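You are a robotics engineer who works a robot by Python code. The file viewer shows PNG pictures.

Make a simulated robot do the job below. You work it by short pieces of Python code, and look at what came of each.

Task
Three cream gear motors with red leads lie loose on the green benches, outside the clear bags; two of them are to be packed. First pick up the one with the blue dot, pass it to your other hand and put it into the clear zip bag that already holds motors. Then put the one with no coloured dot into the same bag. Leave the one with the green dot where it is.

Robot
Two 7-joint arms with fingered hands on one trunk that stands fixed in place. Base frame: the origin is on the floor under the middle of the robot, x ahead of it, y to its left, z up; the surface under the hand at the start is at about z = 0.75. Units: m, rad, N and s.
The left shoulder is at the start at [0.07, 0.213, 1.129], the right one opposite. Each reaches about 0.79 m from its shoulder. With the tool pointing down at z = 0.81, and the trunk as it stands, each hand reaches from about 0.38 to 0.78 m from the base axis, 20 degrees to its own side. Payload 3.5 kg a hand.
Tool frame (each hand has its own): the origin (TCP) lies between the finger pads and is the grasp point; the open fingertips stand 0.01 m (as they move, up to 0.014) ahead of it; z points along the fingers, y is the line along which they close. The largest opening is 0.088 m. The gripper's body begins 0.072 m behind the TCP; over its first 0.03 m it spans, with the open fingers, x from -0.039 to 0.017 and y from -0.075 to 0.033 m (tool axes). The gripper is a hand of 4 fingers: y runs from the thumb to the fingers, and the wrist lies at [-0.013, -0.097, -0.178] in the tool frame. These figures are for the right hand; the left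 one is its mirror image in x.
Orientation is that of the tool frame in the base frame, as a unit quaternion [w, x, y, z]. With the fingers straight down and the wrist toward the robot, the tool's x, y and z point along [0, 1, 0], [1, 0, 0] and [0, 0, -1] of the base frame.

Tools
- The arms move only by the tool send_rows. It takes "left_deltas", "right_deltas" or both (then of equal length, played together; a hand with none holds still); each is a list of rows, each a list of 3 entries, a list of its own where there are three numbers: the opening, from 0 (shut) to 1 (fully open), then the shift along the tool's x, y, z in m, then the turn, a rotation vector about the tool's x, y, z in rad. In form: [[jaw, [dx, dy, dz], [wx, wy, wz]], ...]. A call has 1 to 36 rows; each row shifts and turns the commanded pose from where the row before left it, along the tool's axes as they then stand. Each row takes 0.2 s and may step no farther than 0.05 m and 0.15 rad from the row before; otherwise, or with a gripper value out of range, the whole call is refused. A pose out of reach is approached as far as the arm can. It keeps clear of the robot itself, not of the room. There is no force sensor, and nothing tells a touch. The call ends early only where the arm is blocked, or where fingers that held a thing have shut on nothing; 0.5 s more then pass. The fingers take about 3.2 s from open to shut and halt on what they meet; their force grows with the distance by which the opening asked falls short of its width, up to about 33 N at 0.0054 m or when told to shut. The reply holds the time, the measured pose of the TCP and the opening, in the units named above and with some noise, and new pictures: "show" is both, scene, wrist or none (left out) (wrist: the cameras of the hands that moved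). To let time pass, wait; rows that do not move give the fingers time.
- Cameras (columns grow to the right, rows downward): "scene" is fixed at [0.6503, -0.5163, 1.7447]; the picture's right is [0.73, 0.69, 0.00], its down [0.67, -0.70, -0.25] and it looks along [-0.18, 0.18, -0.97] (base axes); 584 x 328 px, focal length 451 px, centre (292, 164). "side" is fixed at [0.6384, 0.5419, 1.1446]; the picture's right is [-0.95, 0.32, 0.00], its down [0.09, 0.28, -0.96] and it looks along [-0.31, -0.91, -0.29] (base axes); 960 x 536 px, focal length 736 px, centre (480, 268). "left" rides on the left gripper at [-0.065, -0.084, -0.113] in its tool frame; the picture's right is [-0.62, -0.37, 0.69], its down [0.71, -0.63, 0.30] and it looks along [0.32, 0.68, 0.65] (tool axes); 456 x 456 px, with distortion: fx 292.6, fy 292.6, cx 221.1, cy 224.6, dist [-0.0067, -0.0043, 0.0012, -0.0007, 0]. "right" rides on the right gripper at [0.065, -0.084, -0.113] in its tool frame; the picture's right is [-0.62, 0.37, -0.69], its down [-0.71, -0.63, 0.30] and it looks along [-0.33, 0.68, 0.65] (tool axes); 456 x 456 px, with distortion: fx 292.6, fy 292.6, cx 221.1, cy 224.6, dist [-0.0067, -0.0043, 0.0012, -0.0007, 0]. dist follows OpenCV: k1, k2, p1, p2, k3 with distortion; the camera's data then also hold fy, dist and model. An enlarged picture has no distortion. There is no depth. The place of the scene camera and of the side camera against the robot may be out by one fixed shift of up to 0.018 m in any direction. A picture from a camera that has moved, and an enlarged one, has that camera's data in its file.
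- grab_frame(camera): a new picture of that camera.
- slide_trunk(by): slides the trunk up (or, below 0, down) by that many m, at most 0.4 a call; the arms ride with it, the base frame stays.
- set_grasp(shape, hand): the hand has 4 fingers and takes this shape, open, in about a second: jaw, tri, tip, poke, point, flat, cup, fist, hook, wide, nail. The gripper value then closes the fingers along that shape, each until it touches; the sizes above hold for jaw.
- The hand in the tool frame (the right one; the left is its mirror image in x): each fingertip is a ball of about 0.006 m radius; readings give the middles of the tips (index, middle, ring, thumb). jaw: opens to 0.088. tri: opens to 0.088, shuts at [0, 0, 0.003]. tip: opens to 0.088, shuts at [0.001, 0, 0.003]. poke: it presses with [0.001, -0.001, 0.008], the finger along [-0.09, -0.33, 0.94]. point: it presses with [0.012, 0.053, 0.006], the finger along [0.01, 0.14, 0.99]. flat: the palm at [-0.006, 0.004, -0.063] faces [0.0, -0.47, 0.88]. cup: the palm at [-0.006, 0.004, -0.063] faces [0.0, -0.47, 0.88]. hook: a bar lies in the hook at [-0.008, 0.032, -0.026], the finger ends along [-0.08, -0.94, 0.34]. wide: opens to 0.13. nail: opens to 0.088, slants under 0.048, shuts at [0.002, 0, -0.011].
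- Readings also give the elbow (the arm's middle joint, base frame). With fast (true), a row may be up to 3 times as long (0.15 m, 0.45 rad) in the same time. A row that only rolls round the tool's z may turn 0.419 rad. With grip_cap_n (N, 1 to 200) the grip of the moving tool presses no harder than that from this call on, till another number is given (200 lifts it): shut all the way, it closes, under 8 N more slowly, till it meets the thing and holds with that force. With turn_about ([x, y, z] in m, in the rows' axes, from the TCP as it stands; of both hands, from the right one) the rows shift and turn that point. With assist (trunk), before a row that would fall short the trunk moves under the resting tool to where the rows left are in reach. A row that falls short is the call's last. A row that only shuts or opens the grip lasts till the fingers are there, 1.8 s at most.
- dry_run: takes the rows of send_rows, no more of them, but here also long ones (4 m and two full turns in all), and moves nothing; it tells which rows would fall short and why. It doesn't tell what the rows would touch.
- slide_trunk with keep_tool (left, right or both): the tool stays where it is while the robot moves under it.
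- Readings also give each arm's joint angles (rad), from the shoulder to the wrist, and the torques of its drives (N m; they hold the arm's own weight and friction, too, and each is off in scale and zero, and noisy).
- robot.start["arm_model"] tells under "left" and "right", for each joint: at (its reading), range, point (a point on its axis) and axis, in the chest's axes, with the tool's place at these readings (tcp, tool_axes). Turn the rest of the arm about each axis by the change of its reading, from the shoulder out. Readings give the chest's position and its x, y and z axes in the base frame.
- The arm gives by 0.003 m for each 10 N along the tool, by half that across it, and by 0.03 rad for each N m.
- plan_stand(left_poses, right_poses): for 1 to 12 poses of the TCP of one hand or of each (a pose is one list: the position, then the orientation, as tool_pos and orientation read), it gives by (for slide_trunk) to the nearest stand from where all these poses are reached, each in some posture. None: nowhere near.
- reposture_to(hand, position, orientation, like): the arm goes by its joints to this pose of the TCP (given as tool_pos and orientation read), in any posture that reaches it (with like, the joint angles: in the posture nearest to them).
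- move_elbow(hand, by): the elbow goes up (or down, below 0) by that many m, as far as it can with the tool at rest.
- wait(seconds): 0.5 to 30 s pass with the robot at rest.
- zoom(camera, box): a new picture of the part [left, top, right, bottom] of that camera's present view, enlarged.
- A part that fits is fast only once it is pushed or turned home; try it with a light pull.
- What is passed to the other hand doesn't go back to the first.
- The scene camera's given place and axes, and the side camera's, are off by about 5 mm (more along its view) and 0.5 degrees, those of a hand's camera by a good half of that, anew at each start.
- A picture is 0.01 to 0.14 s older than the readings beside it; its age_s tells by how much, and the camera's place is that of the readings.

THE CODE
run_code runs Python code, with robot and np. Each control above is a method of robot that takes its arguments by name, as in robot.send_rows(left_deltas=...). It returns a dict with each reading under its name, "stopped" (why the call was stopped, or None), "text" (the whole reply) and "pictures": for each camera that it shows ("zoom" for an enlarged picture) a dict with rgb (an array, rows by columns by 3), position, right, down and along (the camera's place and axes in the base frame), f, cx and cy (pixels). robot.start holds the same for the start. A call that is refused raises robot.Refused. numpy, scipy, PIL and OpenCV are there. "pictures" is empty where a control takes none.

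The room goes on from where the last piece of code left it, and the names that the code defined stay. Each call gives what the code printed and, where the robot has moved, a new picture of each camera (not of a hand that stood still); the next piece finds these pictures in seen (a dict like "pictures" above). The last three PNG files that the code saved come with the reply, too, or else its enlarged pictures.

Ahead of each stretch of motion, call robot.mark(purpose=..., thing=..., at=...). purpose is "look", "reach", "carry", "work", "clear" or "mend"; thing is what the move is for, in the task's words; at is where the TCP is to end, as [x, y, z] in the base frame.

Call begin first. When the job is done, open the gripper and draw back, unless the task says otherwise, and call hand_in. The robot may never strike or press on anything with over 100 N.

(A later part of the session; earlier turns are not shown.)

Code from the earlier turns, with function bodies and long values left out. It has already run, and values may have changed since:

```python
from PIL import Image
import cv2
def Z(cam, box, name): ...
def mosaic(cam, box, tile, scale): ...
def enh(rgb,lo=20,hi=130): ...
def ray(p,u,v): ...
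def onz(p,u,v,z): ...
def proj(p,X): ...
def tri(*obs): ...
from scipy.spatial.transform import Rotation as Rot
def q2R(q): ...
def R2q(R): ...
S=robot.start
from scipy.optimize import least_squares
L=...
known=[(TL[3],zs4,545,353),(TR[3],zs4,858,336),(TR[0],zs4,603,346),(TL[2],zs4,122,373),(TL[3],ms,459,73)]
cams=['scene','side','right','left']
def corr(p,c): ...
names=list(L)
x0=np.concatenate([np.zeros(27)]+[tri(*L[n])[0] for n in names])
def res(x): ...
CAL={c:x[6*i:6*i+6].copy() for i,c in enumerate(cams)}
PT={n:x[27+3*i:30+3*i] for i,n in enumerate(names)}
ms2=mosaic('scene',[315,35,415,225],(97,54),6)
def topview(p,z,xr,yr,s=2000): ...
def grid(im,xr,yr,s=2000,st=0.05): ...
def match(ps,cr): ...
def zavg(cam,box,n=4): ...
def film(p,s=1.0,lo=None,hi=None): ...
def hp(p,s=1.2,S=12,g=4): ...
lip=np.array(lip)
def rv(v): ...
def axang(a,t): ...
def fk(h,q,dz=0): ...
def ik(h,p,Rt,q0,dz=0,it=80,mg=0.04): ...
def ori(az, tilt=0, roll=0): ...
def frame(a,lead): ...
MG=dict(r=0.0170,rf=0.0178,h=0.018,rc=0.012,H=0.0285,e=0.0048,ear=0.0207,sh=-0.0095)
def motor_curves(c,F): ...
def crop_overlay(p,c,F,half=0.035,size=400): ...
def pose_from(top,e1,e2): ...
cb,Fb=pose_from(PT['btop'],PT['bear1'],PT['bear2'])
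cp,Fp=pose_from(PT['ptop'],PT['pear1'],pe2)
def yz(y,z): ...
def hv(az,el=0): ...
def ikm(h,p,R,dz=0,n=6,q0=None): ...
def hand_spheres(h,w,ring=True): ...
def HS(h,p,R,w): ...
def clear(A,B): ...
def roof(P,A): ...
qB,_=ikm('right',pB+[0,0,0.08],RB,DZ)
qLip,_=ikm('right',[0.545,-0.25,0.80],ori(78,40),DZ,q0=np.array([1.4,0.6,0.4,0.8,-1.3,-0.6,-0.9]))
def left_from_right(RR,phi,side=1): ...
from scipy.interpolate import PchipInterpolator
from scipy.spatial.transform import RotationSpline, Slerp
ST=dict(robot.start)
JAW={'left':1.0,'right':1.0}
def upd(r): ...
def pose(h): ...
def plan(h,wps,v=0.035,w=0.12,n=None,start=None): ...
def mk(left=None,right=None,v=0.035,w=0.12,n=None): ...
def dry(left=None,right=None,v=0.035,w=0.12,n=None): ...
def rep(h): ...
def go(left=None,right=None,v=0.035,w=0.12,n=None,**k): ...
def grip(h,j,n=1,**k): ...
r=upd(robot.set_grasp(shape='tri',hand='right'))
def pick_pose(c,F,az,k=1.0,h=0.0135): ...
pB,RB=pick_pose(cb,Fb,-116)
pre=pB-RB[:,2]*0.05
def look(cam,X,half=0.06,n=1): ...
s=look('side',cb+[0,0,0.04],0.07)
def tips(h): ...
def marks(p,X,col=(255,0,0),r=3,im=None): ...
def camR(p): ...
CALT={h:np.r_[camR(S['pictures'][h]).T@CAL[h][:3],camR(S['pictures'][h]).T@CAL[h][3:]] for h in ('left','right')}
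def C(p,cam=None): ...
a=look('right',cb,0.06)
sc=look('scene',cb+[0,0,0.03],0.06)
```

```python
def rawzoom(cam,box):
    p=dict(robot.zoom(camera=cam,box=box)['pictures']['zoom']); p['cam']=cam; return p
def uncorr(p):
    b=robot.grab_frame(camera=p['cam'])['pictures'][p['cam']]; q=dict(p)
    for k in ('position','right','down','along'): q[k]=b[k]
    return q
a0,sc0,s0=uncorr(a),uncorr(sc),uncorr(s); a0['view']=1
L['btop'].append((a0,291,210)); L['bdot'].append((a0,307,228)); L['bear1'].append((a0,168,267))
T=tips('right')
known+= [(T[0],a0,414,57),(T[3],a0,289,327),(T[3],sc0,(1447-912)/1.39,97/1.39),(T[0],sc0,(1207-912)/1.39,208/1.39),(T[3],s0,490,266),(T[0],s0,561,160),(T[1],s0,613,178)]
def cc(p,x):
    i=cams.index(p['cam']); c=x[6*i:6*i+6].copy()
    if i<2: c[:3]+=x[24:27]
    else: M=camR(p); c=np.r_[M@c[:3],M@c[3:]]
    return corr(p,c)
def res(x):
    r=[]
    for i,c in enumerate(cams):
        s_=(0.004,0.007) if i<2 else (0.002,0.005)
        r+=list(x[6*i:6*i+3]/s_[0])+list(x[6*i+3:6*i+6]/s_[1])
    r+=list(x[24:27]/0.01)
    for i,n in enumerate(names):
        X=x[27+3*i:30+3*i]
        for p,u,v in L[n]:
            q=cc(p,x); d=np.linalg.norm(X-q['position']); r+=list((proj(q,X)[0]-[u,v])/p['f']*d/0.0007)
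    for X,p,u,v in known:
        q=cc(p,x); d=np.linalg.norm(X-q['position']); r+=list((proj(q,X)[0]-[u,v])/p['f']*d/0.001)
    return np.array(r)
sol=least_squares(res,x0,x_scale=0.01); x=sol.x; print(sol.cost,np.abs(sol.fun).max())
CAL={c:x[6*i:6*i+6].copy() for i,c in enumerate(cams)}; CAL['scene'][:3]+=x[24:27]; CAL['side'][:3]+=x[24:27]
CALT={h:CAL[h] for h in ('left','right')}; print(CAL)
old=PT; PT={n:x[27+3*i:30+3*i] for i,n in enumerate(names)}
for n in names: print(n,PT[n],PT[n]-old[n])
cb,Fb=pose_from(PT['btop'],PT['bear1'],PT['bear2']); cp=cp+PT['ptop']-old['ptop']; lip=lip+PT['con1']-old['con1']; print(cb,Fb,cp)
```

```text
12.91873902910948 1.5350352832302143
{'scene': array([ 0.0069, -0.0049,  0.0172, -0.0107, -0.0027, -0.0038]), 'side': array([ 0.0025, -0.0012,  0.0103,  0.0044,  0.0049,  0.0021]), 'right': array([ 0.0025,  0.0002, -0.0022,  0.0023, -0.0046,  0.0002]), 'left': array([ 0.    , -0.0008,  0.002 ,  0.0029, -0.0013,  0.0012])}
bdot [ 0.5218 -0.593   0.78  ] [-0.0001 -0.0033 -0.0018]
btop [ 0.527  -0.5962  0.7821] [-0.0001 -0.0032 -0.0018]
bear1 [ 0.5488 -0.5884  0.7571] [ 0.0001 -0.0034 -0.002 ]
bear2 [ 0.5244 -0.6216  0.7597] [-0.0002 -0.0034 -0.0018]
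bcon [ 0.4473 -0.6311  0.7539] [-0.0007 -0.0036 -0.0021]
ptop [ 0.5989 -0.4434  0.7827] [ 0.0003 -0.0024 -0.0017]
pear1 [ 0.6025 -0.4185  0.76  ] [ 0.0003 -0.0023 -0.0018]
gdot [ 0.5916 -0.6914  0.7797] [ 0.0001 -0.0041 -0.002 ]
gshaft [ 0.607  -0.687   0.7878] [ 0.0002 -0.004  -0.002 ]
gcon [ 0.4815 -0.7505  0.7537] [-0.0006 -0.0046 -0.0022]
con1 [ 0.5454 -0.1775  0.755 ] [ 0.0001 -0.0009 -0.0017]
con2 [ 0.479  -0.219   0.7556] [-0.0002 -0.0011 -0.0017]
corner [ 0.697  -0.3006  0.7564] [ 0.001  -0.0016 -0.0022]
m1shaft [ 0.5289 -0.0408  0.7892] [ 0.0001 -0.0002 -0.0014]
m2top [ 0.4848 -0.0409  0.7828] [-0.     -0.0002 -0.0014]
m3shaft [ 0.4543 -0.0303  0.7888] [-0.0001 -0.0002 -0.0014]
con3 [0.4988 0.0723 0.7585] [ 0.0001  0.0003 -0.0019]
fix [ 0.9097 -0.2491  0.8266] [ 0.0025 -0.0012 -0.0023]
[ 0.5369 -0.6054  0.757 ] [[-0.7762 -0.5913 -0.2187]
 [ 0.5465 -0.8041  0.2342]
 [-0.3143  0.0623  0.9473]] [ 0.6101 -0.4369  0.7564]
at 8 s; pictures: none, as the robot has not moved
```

```python
pB,RB=pick_pose(cb,Fb,-116,h=0.0135)
robot.mark(purpose='reach',thing='gear motor with the blue dot',at=[float(x) for x in pB])
go(right=[(pB-RB[:,2]*0.03,RB),(pB,RB)],v=0.015)
grip('right',0.0,grip_cap_n=15)
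def views(h,X,half=0.06,name='z1.png',M=None):
    global va,vs,vd
    va=look(h,X,half); vs=look('scene',X,half); vd=look('side',X,half)
    f=(lambda p:marks(p,M)) if M is not None else (lambda p:p['rgb'])
    im=np.zeros((992,1040,3),np.uint8); im[:456,:456]=f(va); im[:328,456:]=f(vs); im[456:,:960]=f(vd)
    Image.fromarray(im).save(name)
views('right',pB,0.05)
```

```text
stopped: None clock 9.4 chest [0.0033, -0.0018, 1.0592]
right err [ 0.0013 -0.0014  0.001 ] 0.002
right pos [0.5352, -0.6036, 0.7708] open 0.0531 q [1.698, 0.154, -0.756, 1.031, 0.093, -0.614, 1.859] elbow [0.3594, -0.2782, 1.0776] 
  tips [[0.007, 0.0335, 0.003], [-0.0082, 0.0329, 0.0026], [-0.0216, -0.0056, -0.0456], [0.0009, -0.0348, 0.0021]] 
  tau [15.12, -1.36, -4.22, -2.82, 1.09, 0.09, 0.05]
stopped: None clock 11.3
right pos [0.5353, -0.6032, 0.7707] open 0.0257 q [1.698, 0.154, -0.756, 1.033, 0.093, -0.614, 1.859] elbow [0.3572, -0.2792, 1.0729] 
  tips [[0.0079, 0.017, 0.003], [-0.0071, 0.0185, 0.0028], [-0.0208, -0.0052, -0.0499], [-0.0004, -0.0213, 0.0018]] 
  tau [15.29, -0.84, -4.6, -3.0, 1.05, 0.09, 0.02]
at 11 s; pictures: scene, right, side, z1.png
```

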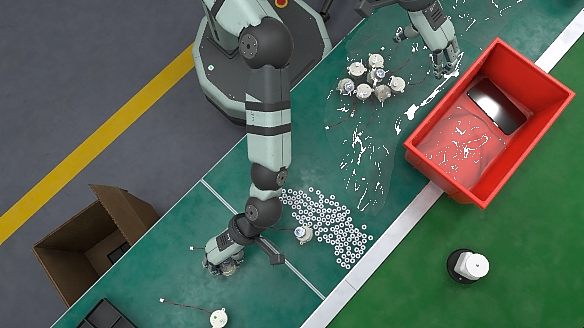

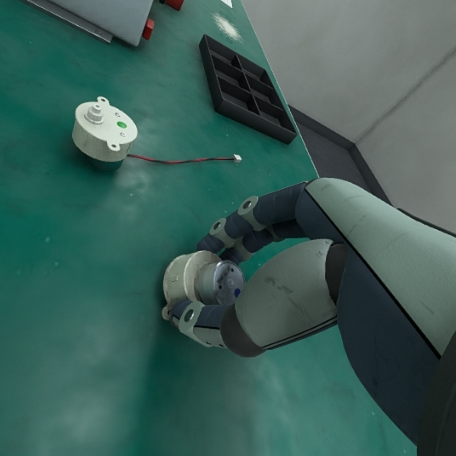

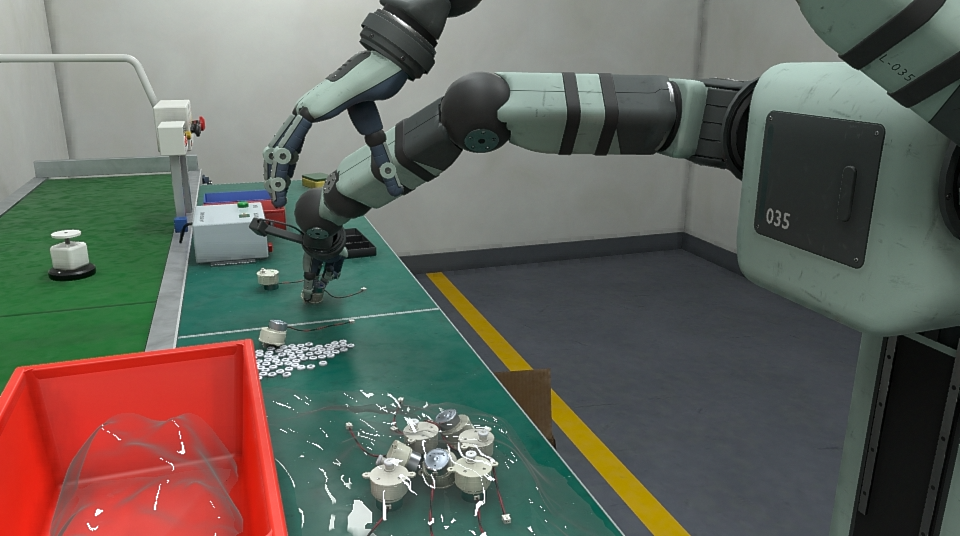

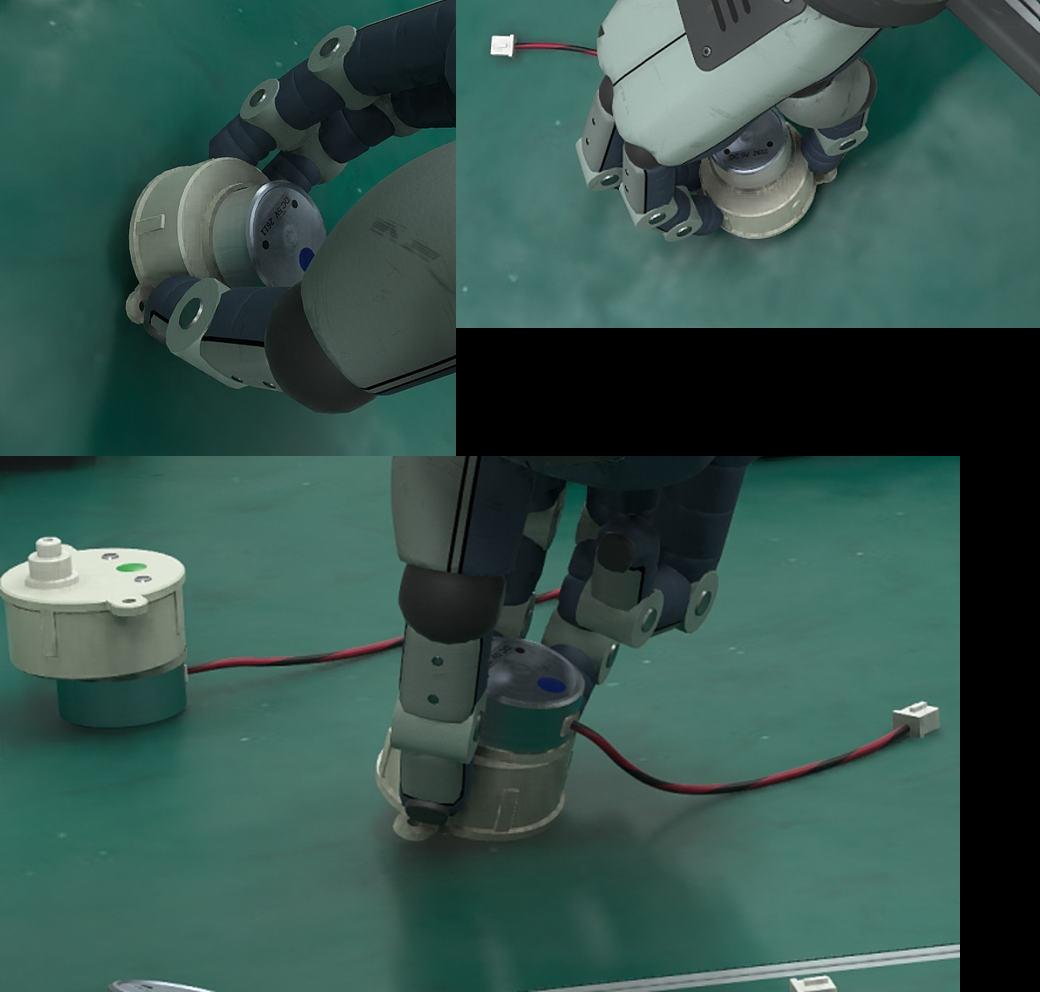

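```python
def hand_spheres(h,w):
    g=w/2+0.006; s=(0.05-g)/0.044; segs=[]
    def ch(pts,rs):
        for a,b,ra,rb in zip(pts[:-1],pts[1:],rs[:-1],rs[1:]):
            a,b=np.array(a),np.array(b); n=max(2,int(np.linalg.norm(b-a)/(0.8*min(ra,rb)))+1)
            for t in np.linspace(0,1,n): segs.append(np.r_[a+(b-a)*t,ra+(rb-ra)*t])
    ch([(0.0075,g,0.0025),(0.0075,0.046-0.031*s,-0.010),(0.008,0.038-0.010*s,-0.032),(0.009,0.028,-0.072)],[0.0065,0.008,0.009,0.011])
    ch([(-0.0075,g,0.003),(-0.008,0.055-0.037*s,-0.010),(-0.009,0.054-0.016*s,-0.034),(-0.010,0.031,-0.075)],[0.0065,0.008,0.009,0.011])
    ch([(-0.021,-0.005,-0.048),(-0.023,0.005,-0.036),(-0.026,0.028,-0.034),(-0.029,0.026,-0.074)],[0.0065,0.008,0.009,0.011])
    ch([(0,-g,0.002),(0,-0.046+0.028*s,-0.014),(0.002,-0.036,-0.044),(0.002,-0.028,-0.085)],[0.007,0.008,0.010,0.015])
    for x in (0.006,-0.01,-0.026): ch([(x,0.022,-0.078),(x,-0.028,-0.097)],[0.013,0.018])
    ch([(-0.013,-0.045,-0.11),(-0.013,-0.097,-0.178)],[0.034,0.042])
    ch([(0.065,-0.084,-0.113),(0.07,-0.094,-0.123)],[0.016,0.018])
    A=np.array(segs)
    if h=='left': A[:,0]*=-1
    return A
DZ=-0.07
G=np.array([0.49,-0.265,0.915]); RR=ori(62,50,25); RL=left_from_right(RR,38)
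gc=G+RR@[-0.001,-0.001,0.0055]; GL=gc-RL[:,2]*0.0025
print('clear',clear(HS('right',G,RR,0.027),HS('left',GL,RL,0.027)),clear(HS('right',G,RR,0.044),HS('left',GL,RL,0.027)))
print(RL, ikm('left',GL,RL,DZ), ikm('right',G,RR,DZ,q0=(qB+qLip)/2))
p,R=pose('right')
Wr=[(p+[-0.005,0.003,0.06],R),([0.515,-0.56,0.895],ori(-85,0,8)),([0.495,-0.42,0.92],ori(-15,22,12)),(G,RR)]
preL=GL-RL[:,2]*0.065
Wl=[(preL,RL,0.62)]
dry(right=Wr,left=Wl,w=0.13)
def simpath(h,W,n,dz,q=None):
    q=np.array(ST[h+'_joint angles']) if q is None else q; _,P,Q,J=plan(h,W,n=n); out=[]
    for a,b,j in zip(P,Q,J):
        q,e=ik(h,a,b,q,dz); out.append((q,e,HS(h,a,b,max(j*0.088,0)),fk(h,q,dz)[2]))
    return out
def armsph(P):
    o=[]
    for a,b,r in ((P[1],P[3],0.048),(P[3],P[4],0.042),(P[4],P[5],0.04)):
        o+=[np.r_[a+(b-a)*t,r] for t in np.linspace(0,1,8)]
    return np.array(o)
A=simpath('right',Wr,30,DZ); B=simpath('left',Wl,30,DZ)
for a_,b_ in list(zip(A,B))[::3]+[(A[-1],B[-1])]:
    print(a_[0].round(2),b_[0].round(2),round(clear(np.vstack([a_[2],armsph(a_[3])]),np.vstack([b_[2],armsph(b_[3])])),3),round((a_[2][:,2]-a_[2][:,3]).min(),3),round((b_[2][:,2]-b_[2][:,3]).min(),3))
```

```text
clear 0.005320923931103273 0.010423549895370227
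[[-0.3873  0.7907 -0.4741]
 [ 0.1715 -0.4435 -0.8797]
 [-0.9058 -0.4221  0.0361]] (array([ 1.2706,  0.0381,  1.6598,  1.1783,  0.2851, -0.2545, -0.012 ]), 3.981947188130357e-05) (array([ 2.0584,  0.8797, -0.1055,  1.4712, -1.4261, -0.4639, -0.7133]), 0.00010190774369612652)
28 rows: every row is in reach
left fingertips at the last pose, as now bent (base frame): [[0.561, -0.226, 0.892], [0.556, -0.225, 0.879], [0.552, -0.22, 0.866], [0.482, -0.18, 0.929]]
right fingertips at the last pose, as now bent (base frame): [[0.494, -0.252, 0.928], [0.506, -0.258, 0.922], [0.496, -0.316, 0.931], [0.477, -0.272, 0.899]]
[ 1.72  0.15 -0.77  1.03  0.08 -0.63  1.84] [ 2.28 -0.27  1.19  0.98  1.26 -0.28 -0.27] 0.106 0.774 1.018
[ 1.94  0.09 -0.85  1.23 -0.03 -0.58  1.65] [ 2.22 -0.18  1.26  1.05  1.2  -0.27 -0.21] 0.094 0.847 1.002
[ 2.1   0.04 -0.92  1.38 -0.24 -0.52  1.33] [ 2.14 -0.09  1.34  1.11  1.13 -0.25 -0.14] 0.115 0.885 0.985
[ 2.19 -0.11 -0.96  1.72 -0.32 -0.09  1.09] [ 2.05 -0.01  1.4   1.18  1.04 -0.23 -0.09] 0.126 0.897 0.968
[ 2.26 -0.17 -0.97  1.96 -0.47  0.29  0.77] [ 1.95  0.07  1.46  1.23  0.95 -0.21 -0.05] 0.154 0.905 0.952
[ 2.32 -0.11 -0.98  2.11 -0.75  0.56  0.28] [ 1.83  0.13  1.51  1.27  0.84 -0.2  -0.03] 0.182 0.909 0.937
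[ 2.36  0.12 -0.97  2.12 -1.17  0.56 -0.32] [ 1.71  0.17  1.56  1.29  0.73 -0.21 -0.02] 0.19 0.909 0.923
[ 2.35  0.37 -0.89  2.   -1.43  0.33 -0.64] [ 1.58  0.2   1.6   1.29  0.61 -0.23 -0.02] 0.162 0.908 0.909
[ 2.34  0.62 -0.66  1.82 -1.43  0.   -0.76] [ 1.45  0.2   1.64  1.26  0.49 -0.27 -0.03] 0.113 0.907 0.889
[ 2.18  0.82 -0.3   1.58 -1.43 -0.33 -0.75] [ 1.32  0.17  1.68  1.2   0.37 -0.34 -0.04] 0.07 0.904 0.867
[ 2.06  0.88 -0.1   1.47 -1.43 -0.46 -0.71] [ 1.27  0.16  1.69  1.17  0.33 -0.37 -0.05] 0.055 0.903 0.857
at 11 s; pictures: scene, side
```

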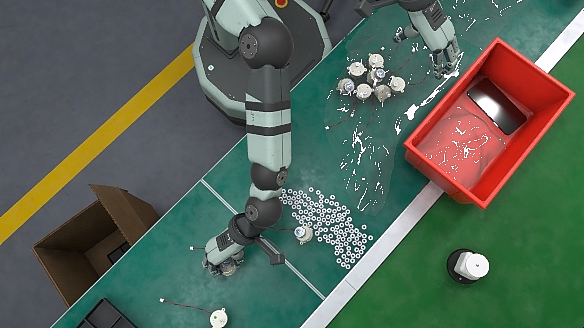

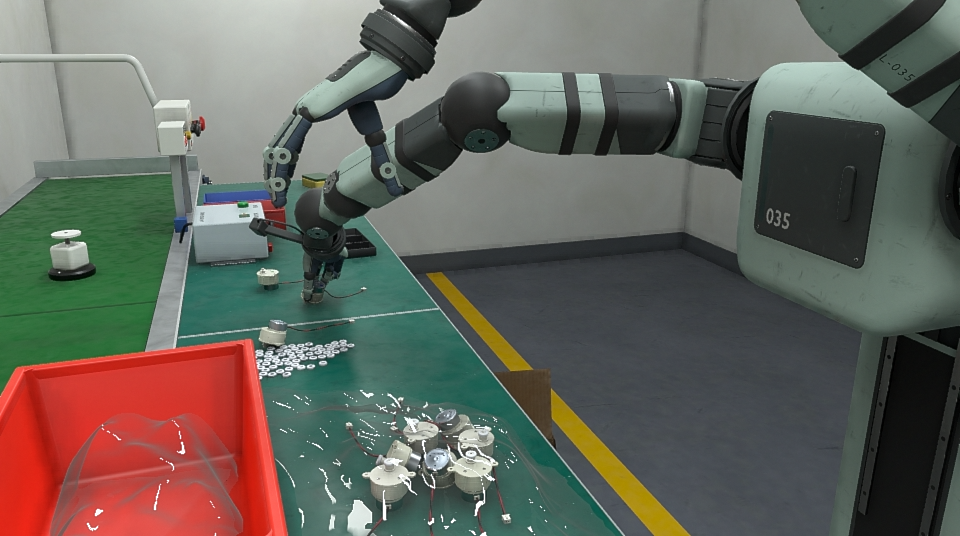

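```python
print('max x left',max((b_[2][:,0]+b_[2][:,3]).max() for b_ in B[20:]))
robot.mark(purpose='carry',thing='gear motor with the blue dot, to the other hand',at=[float(x) for x in G])
upd(robot.set_grasp(shape='tri',hand='left'))
go(right=Wr,left=Wl,w=0.13)
views('left',G,0.05); 
vr=look('right',G,0.05); Image.fromarray(vr['rgb']).save('z2.png')
```

```text
max x left 0.6000624008008718
stopped: None clock 19.0 chest [0.0029, -0.0016, 1.0589]
left err [-0.0017  0.0017  0.0001] 0.008
left pos [0.5212, -0.2004, 0.9083] open 0.0537 q [1.283, 0.183, 1.672, 1.22, 0.311, -0.356, -0.021] elbow [0.3546, 0.2386, 0.9785] 
  tips [[-0.0072, 0.0341, 0.003], [0.0076, 0.0345, 0.003], [0.0216, -0.0063, -0.0466], [0.0, -0.0337, 0.0015]] 
  tau [15.18, -0.68, 7.0, 2.2, -1.19, 0.11, 0.22]
right err [-0.0004  0.0003  0.002 ] 0.007
right pos [0.4896, -0.2647, 0.917] open 0.024 q [2.124, 1.0, 0.003, 1.56, -1.225, -0.572, -0.81] elbow [0.2217, -0.4619, 1.1164] 
  tips [[0.0084, 0.017, 0.0032], [-0.0076, 0.0179, 0.0045], [-0.0214, -0.0031, -0.0548], [0.0013, -0.0208, 0.0015]] 
  tau [10.63, -6.05, 4.11, -1.58, -1.32, 0.23, 0.03]
at 19 s; pictures: scene, right, left, side, z1.png, z2.png
```

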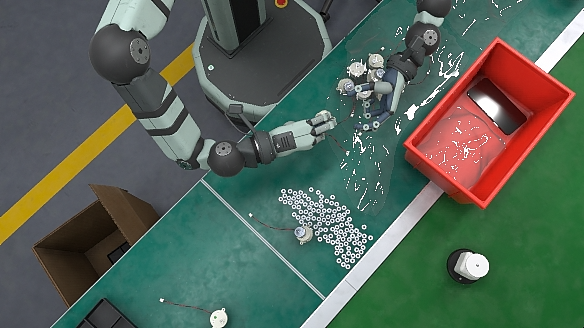

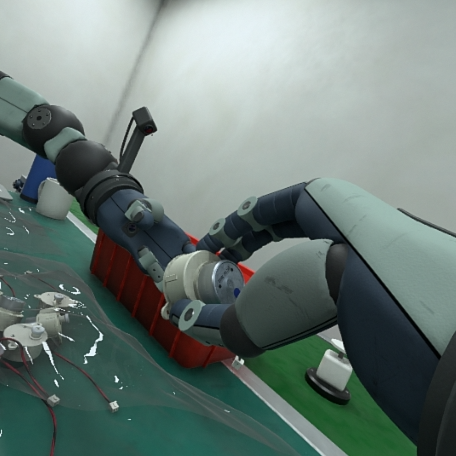

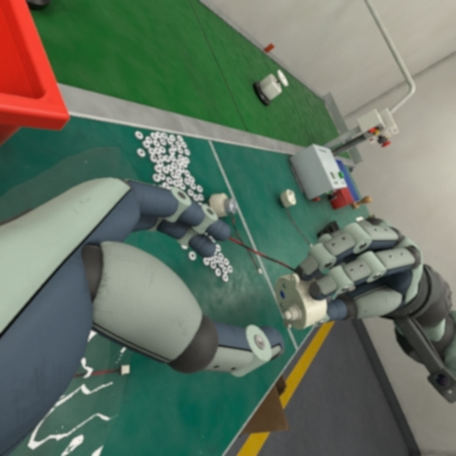

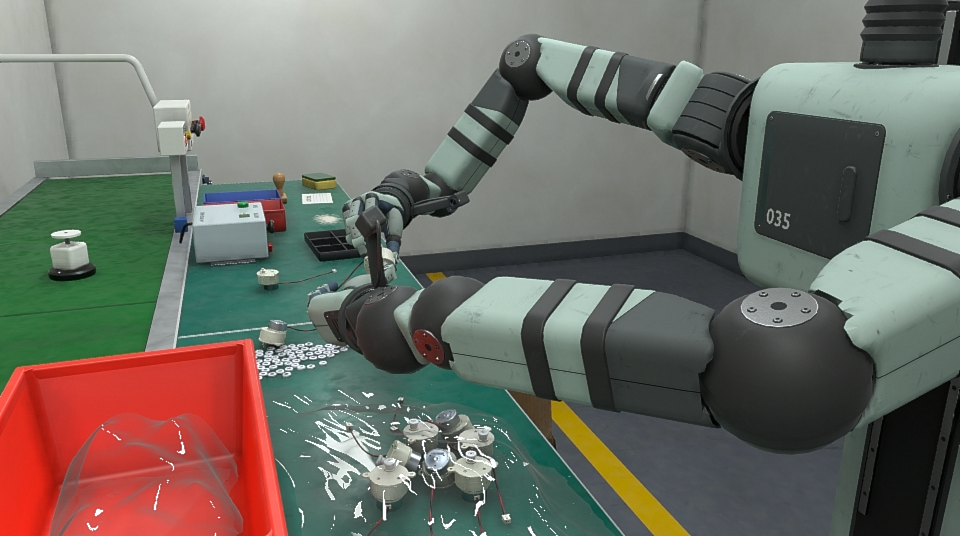

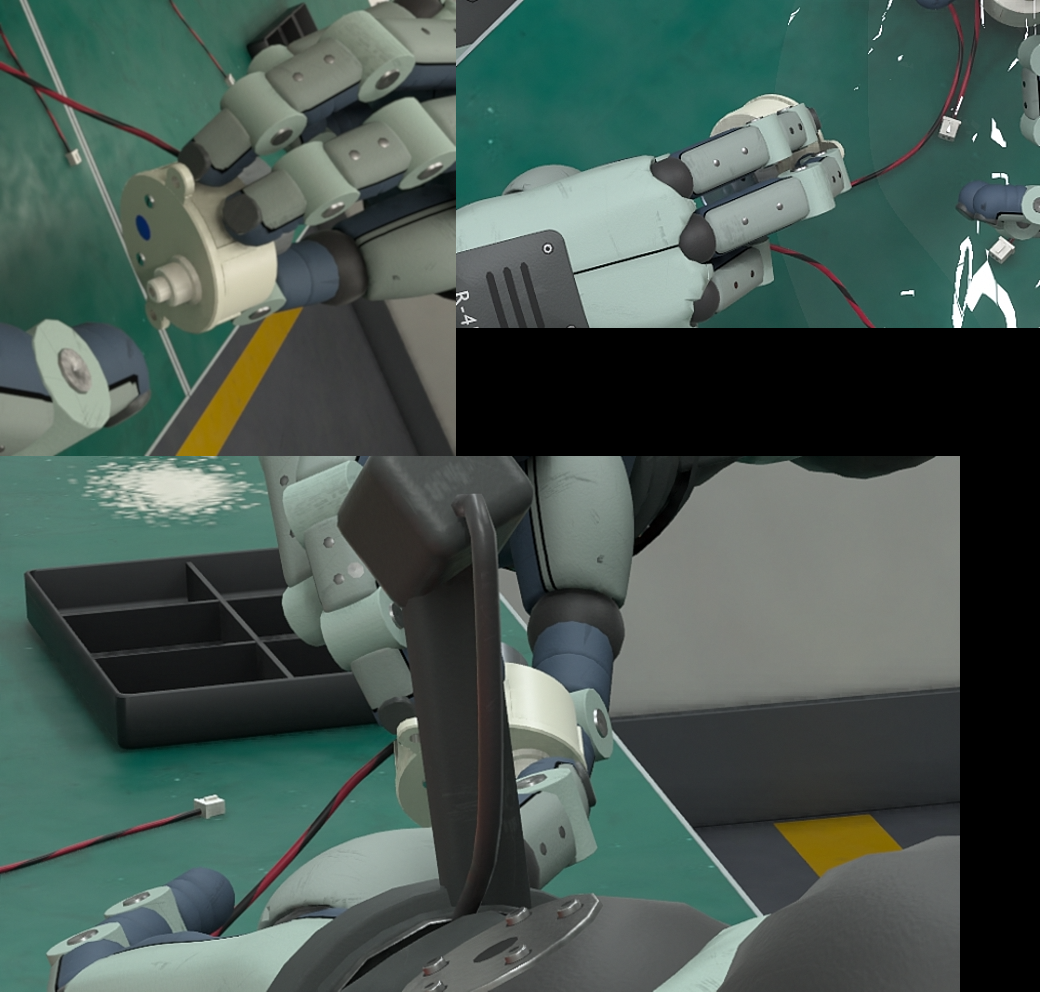

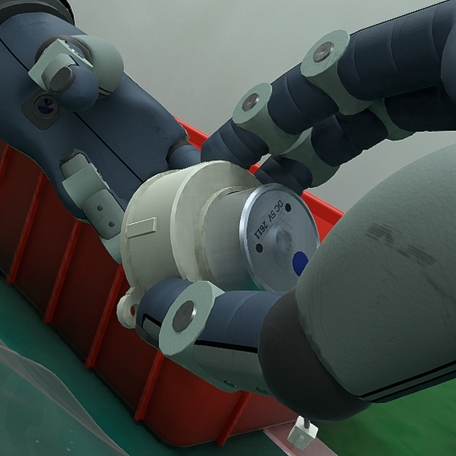

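```python
p,R=pose('right')
obs=[(va,(0,MG['ear'],0.00075),180,181),(va,(MG['sh'],0,-0.008),153,292),(vr,(MG['e'],0,MG['H']),284,242),(vr,(0,-MG['ear'],0.0015),132,310),(vd,(0,MG['ear'],0.00075),408,745-456),(va,(0,-MG['ear'],0.00075),158,315)]
Frel=RB.T@Fb
def fitm(obs,c0,F0):
    def r_(x):
        F=rv(x[3:])@F0; o=list(x[3:]*0.003)
        for cam,m,u,v in obs:
            X=c0+x[:3]+F@np.array(m); o+=list((proj(cam,X)[0]-[u,v])/cam['f']*np.linalg.norm(X-cam['position']))
        return o
    s_=least_squares(r_,np.zeros(6),x_scale=0.01); print('res',s_.fun[3:].round(4)); return c0+s_.x[:3],rv(s_.x[3:])@F0
cm,Fm=fitm(obs,p+R@[0,0,0.0135],R@Frel); print(R.T@(cm-p),R.T@Fm)
l1=look('left',G+[0.03,0,-0.02],0.07); s1=look('scene',G+[0.03,0.02,-0.01],0.07)
print('tips L in left cam',proj(l1,tips('left')))
im=np.zeros((912,1268,3),np.uint8); im[:456,:456]=crop_overlay(va,cm,Fm,size=456); im[:456,456:912]=crop_overlay(vr,cm,Fm,size=456)
TT=np.vstack([tips('left'),tips('right')])
im[456:,:456]=marks(l1,TT); im[456:,456:]=cv2.resize(marks(s1,TT),(812,456)); Image.fromarray(im).save('z1.png')
rb=zavg('right',[0,230,226,456],6)
Image.fromarray(cv2.resize(np.hstack([marks(rb,lip,r=1),np.dstack([film(rb,0.8,-15,25)]*3)]),None,fx=1.7,fy=1.7)).save('z2.png')
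```

```text
res [-0.0002 -0.0008  0.0007  0.0001 -0.0009  0.      0.0004  0.0002  0.0005  0.0004 -0.     -0.0002]
[-0.0022 -0.003   0.0164] [[-0.9818 -0.1888  0.0196]
 [-0.1886  0.982   0.0113]
 [-0.0214  0.0074 -0.9997]]
tips L in left cam [[123.9294 157.8658]
 [ 88.2834 197.0799]
 [-82.0115 336.7354]
 [229.7587 415.1211]]
at 19 s; pictures: z1.png, z2.png
```

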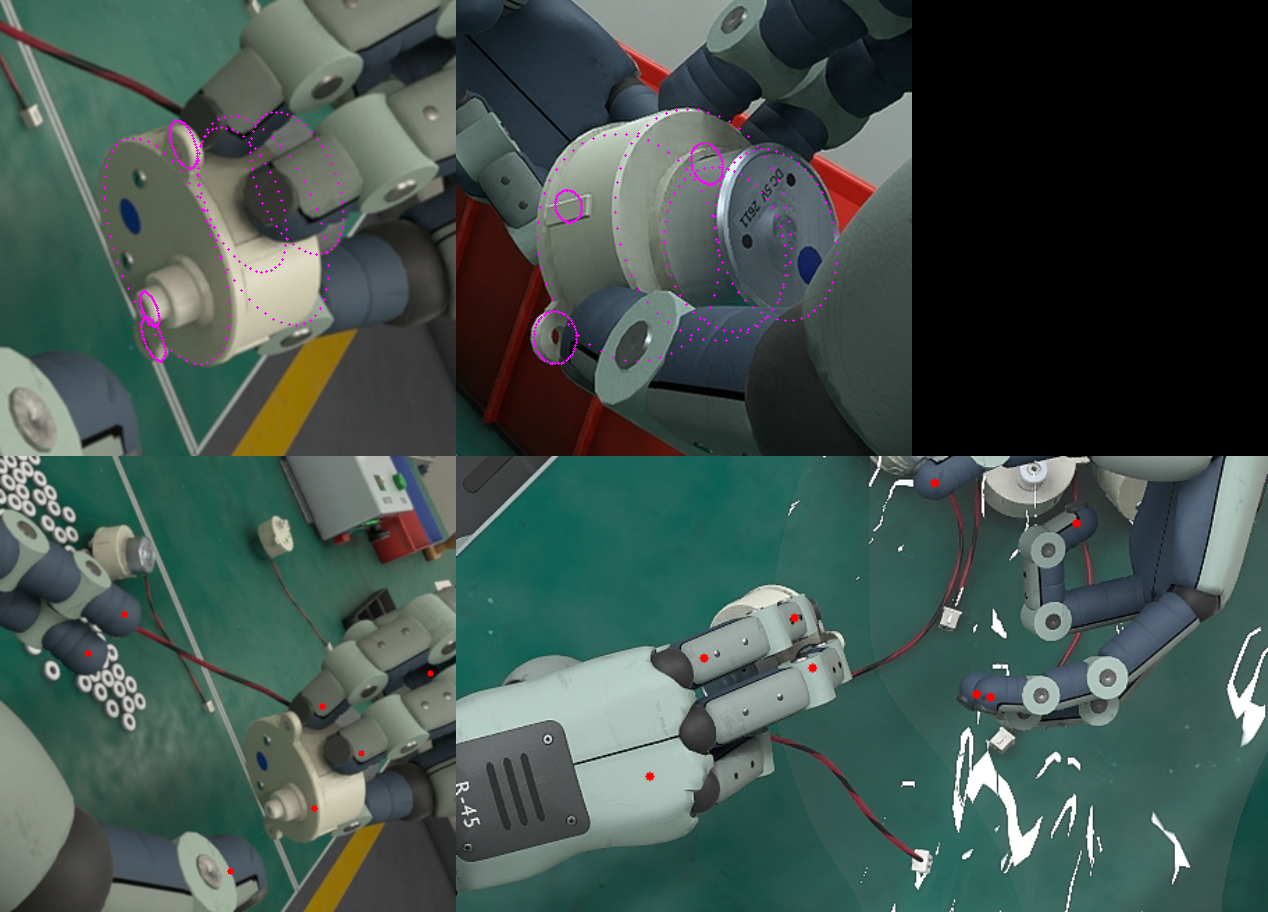

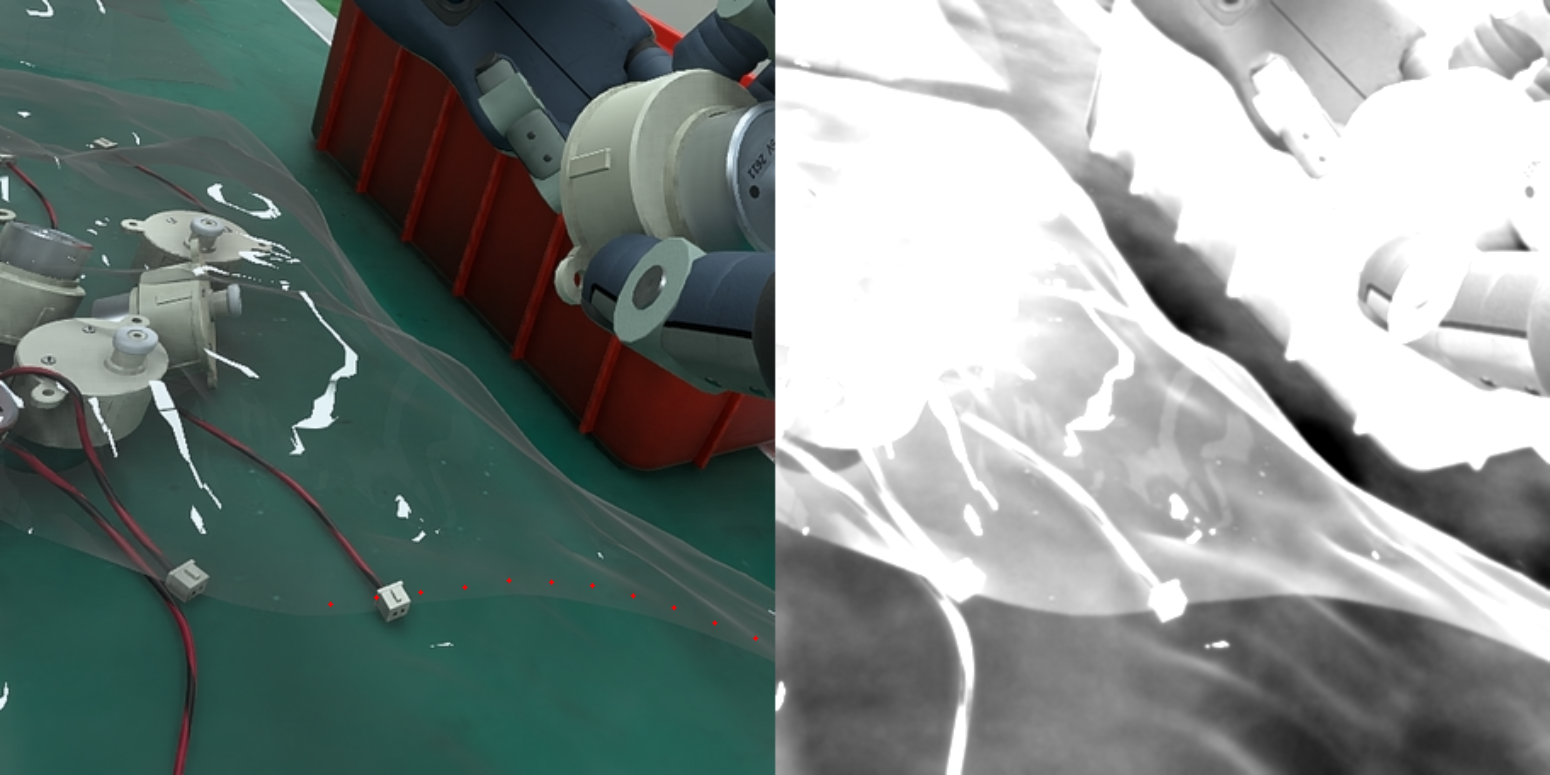

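```python
def curve_tri(pa,A,pb,Bc,zr_=(0.05,1.2)):
    Bc=np.array(Bc,float); t=np.linspace(0,len(Bc)-1,400); Bd=np.stack([np.interp(t,range(len(Bc)),Bc[:,i]) for i in (0,1)],1); out=[]
    from scipy.spatial import cKDTree
    tr=cKDTree(Bd)
    for uv in A:
        o,d=ray(pa,*uv); X=o+np.arange(*zr_,0.0003)[:,None]*d; e,_=tr.query(proj(pb,X)); i=e.argmin(); out.append(np.r_[X[i],e[i]])
    return np.array(out)
cs=[((u-456)/1.39,(v-456)/1.39) for u,v in [(772,738),(805,747),(835,772),(865,810),(895,843)]]
ld=curve_tri(s1,cs,l1,[(100,158),(140,177),(200,207),(250,230),(290,247),(310,255)],(0.8,1.0))
con=tri((s1,(922-456)/1.39,(862-456)/1.39),(vr,303,432)); print(ld,con)
gc=cm+Fm[:,2]*0.0088; RL=left_from_right(R,38); GL=gc-RL[:,2]*0.0025+RL[:,1]*0.001
LD=np.vstack([cm+Fm@[0.0165,0,0.022],ld[:,:3],con[0]])
print('lead in left frame\n',(LD-GL)@RL); print('lead in motor frame\n',(LD-cm)@Fm)
print('ears',(np.array([cm+Fm@[0,s_*0.0207,0.0007] for s_ in (1,-1)])-GL)@RL)
print(GL,clear(HS('right',p,R,0.027),HS('left',GL,RL,0.027)))
lipc=np.array([(0,520),(100,555),(200,595),(270,612),(340,615),(440,603),(520,595),(590,600),(660,617),(720,638),(775,660)])/1.7
ms2C=C(ms2)
lip2=curve_tri(ms2C,[(150,350),(147,420),(148,490),(160,535),(190,580)]+[tuple(w) for w in proj(ms2C,lip[3:9])]+[(300,790),(310,860)],rb,lipc,(0.95,1.15)); print(lip2)
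```

```text
[[ 0.51   -0.2766  0.9038  0.1694]
 [ 0.5184 -0.2701  0.8979  0.1468]
 [ 0.5291 -0.2669  0.8881  0.3522]
 [ 0.5425 -0.2659  0.8748  0.4299]
 [ 0.5552 -0.2641  0.8628  0.2212]] (array([ 0.565 , -0.261 ,  0.8527]), [0.001, 0.001])
lead in left frame
 [[-0.006   0.0149  0.015 ]
 [-0.005   0.024   0.007 ]
 [-0.0018  0.0302 -0.0029]
 [ 0.0035  0.0415 -0.0111]
 [ 0.0105  0.0572 -0.0188]
 [ 0.0167  0.0716 -0.0268]
 [ 0.0226  0.0822 -0.0345]]
lead in motor frame
 [[ 0.0165  0.      0.022 ]
 [ 0.0244  0.0058  0.0149]
 [ 0.0297  0.0106  0.0051]
 [ 0.0404  0.0136 -0.0049]
 [ 0.0557  0.0159 -0.0155]
 [ 0.0696  0.0188 -0.026 ]
 [ 0.0798  0.0209 -0.0359]]
ears [[-0.0109  0.0031 -0.0165]
 [ 0.021  -0.0047  0.0088]]
[ 0.4925 -0.2589  0.9093] 0.008353419580339833
[[ 0.4477 -0.1425  0.7781 36.5688]
 [ 0.4656 -0.1638  0.7747  0.4718]
 [ 0.4852 -0.1852  0.7752  0.7852]
 [ 0.5008 -0.1957  0.7751  0.272 ]
 [ 0.5212 -0.2012  0.7744  0.3157]
 [ 0.5365 -0.206   0.7766  0.3709]
 [ 0.5473 -0.2079  0.776   0.4378]
 [ 0.5582 -0.212   0.777   0.3511]
 [ 0.5695 -0.2158  0.7764  0.2191]
 [ 0.5806 -0.2211  0.7754  0.3198]
 [ 0.5932 -0.2263  0.7729  0.1473]
 [ 0.6062 -0.2339  0.7706  0.2236]
 [ 0.6265 -0.2506  0.7666 12.4173]]
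at 19 s; pictures: none, as the robot has not moved
```

```python
robot.mark(purpose='reach',thing='gear motor with the blue dot, held by the right hand',at=[float(x) for x in GL])
go(left=[(GL-RL[:,2]*0.035,RL,0.54),(GL+[-0.0008,0.0008,0],RL,0.54)],v=0.015)
TT=np.vstack([tips('left')[[0,1,3]]])
views('left',gc,0.045)
vr=look('right',gc,0.05); Image.fromarray(np.hstack([crop_overlay(va,cm,Fm,0.045,456),crop_overlay(vr,cm,Fm,0.045,456)])).save('z2.png')
print((TT-cm)@Fm)
```

```text
stopped: None clock 20.9 chest [0.0042, -0.0018, 1.0578]
left err [ 0.     -0.0015 -0.0002] 0.008
left pos [0.4917, -0.2596, 0.9091] open 0.0474 q [1.262, 0.049, 1.684, 1.201, 0.311, -0.244, -0.03] elbow [0.3544, 0.1988, 0.973] 
  tips [[-0.007, 0.0298, 0.0032], [0.0069, 0.03, 0.003], [0.0216, -0.0063, -0.0466], [-0.0006, -0.0297, 0.0024]] 
  tau [14.72, -1.13, 6.88, 2.56, -1.28, 0.16, 0.15]
[[ 0.0293  0.0099  0.0139]
 [ 0.0314 -0.0007  0.005 ]
 [-0.0283 -0.0058  0.01  ]]
at 22 s; pictures: scene, left, side, z1.png, z2.png
```

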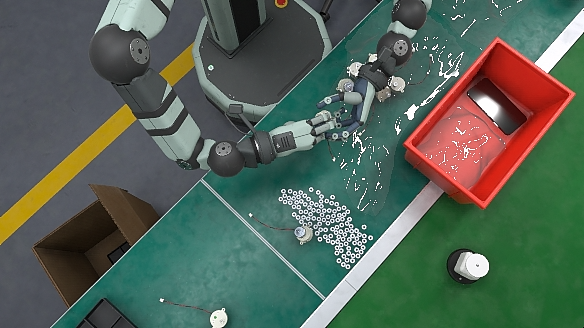

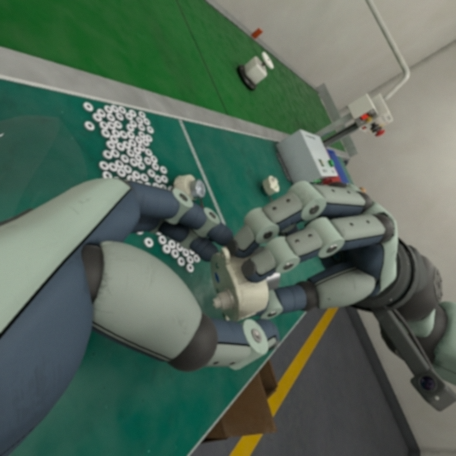

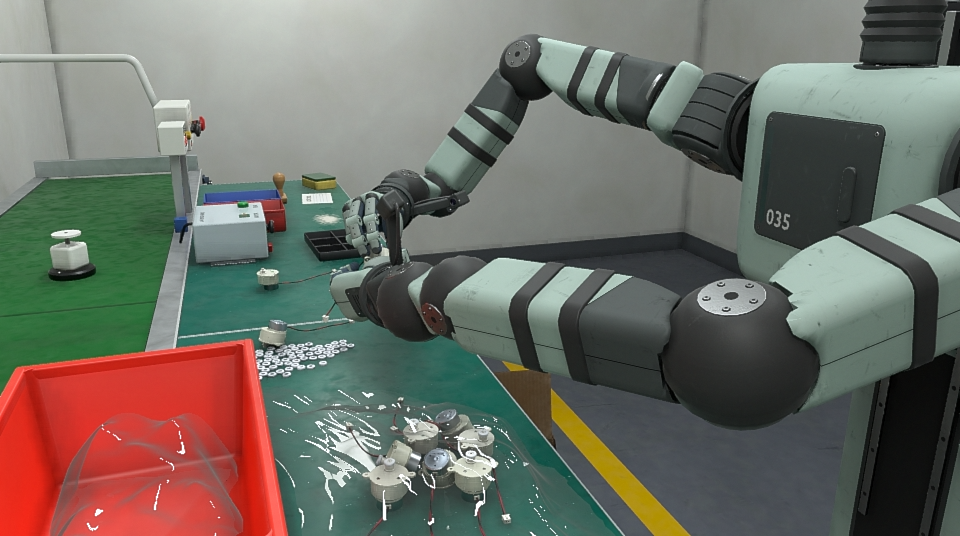

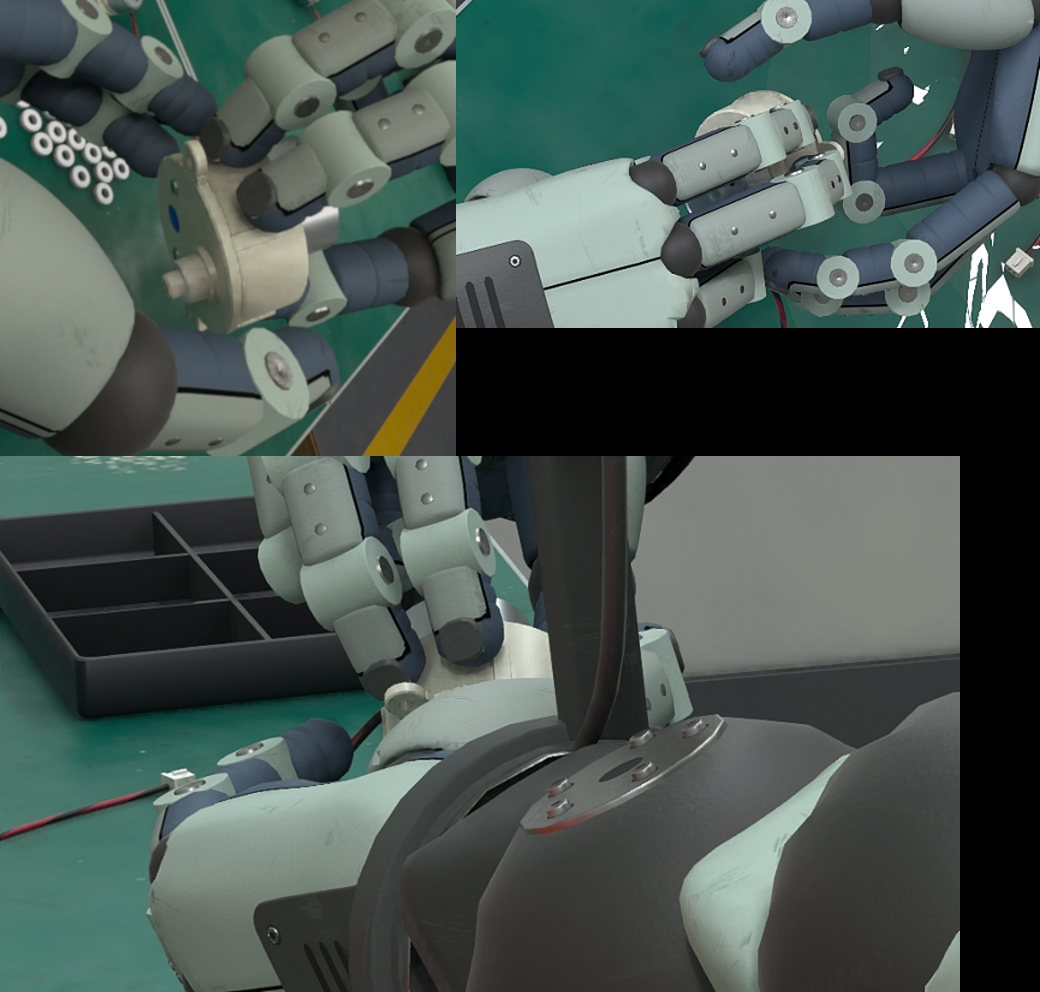

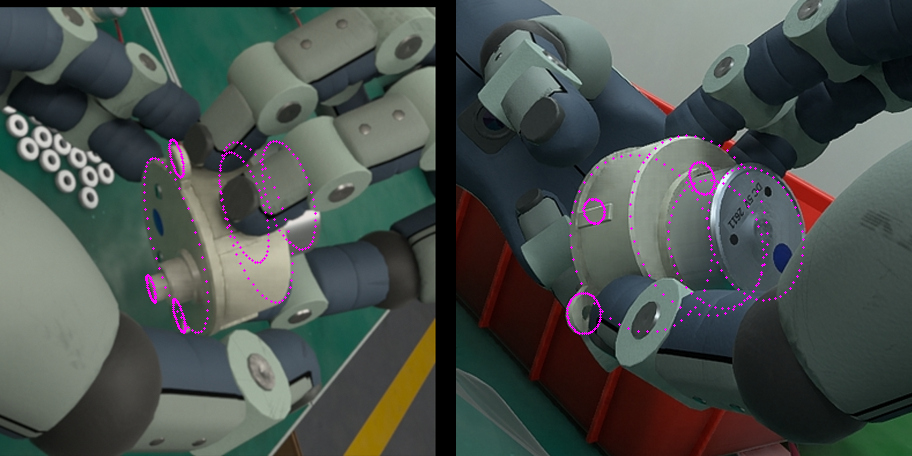

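```python
grip('left',0.0,grip_cap_n=13)
views('left',gc,0.045)
vr=look('right',gc,0.05); Image.fromarray(np.hstack([crop_overlay(va,cm,Fm,0.045,456),crop_overlay(vr,cm,Fm,0.045,456)])).save('z2.png')
print((tips('left')[[0,1,3]]-cm)@Fm); rep('right')
```

```text
stopped: None clock 25.3
left pos [0.4917, -0.2595, 0.9088] open 0.0278 q [1.26, 0.049, 1.682, 1.201, 0.311, -0.246, -0.03] elbow [0.3549, 0.2004, 0.9712] 
  tips [[-0.0072, 0.0193, 0.0024], [0.0063, 0.0188, 0.0034], [0.0208, -0.0065, -0.0505], [-0.0003, -0.0212, 0.0021]] 
  tau [14.82, -1.52, 6.97, 2.16, -1.25, 0.13, 0.18]
[[ 0.019   0.0083  0.0133]
 [ 0.0205 -0.0028  0.0056]
 [-0.0199 -0.0043  0.0092]]
right pos [0.4897, -0.2648, 0.917] open 0.0241 q [2.128, 1.0, 0.002, 1.562, -1.223, -0.572, -0.81] elbow [0.2227, -0.461, 1.1174] 
  tips [[0.0073, 0.0165, 0.0036], [-0.008, 0.0181, 0.0039], [-0.0214, -0.0031, -0.0548], [0.0013, -0.0208, 0.0015]] 
  tau [9.73, -5.55, 4.15, -1.74, -1.26, 0.16, 0.06]
at 26 s; pictures: scene, left, side, z1.png, z2.png
```

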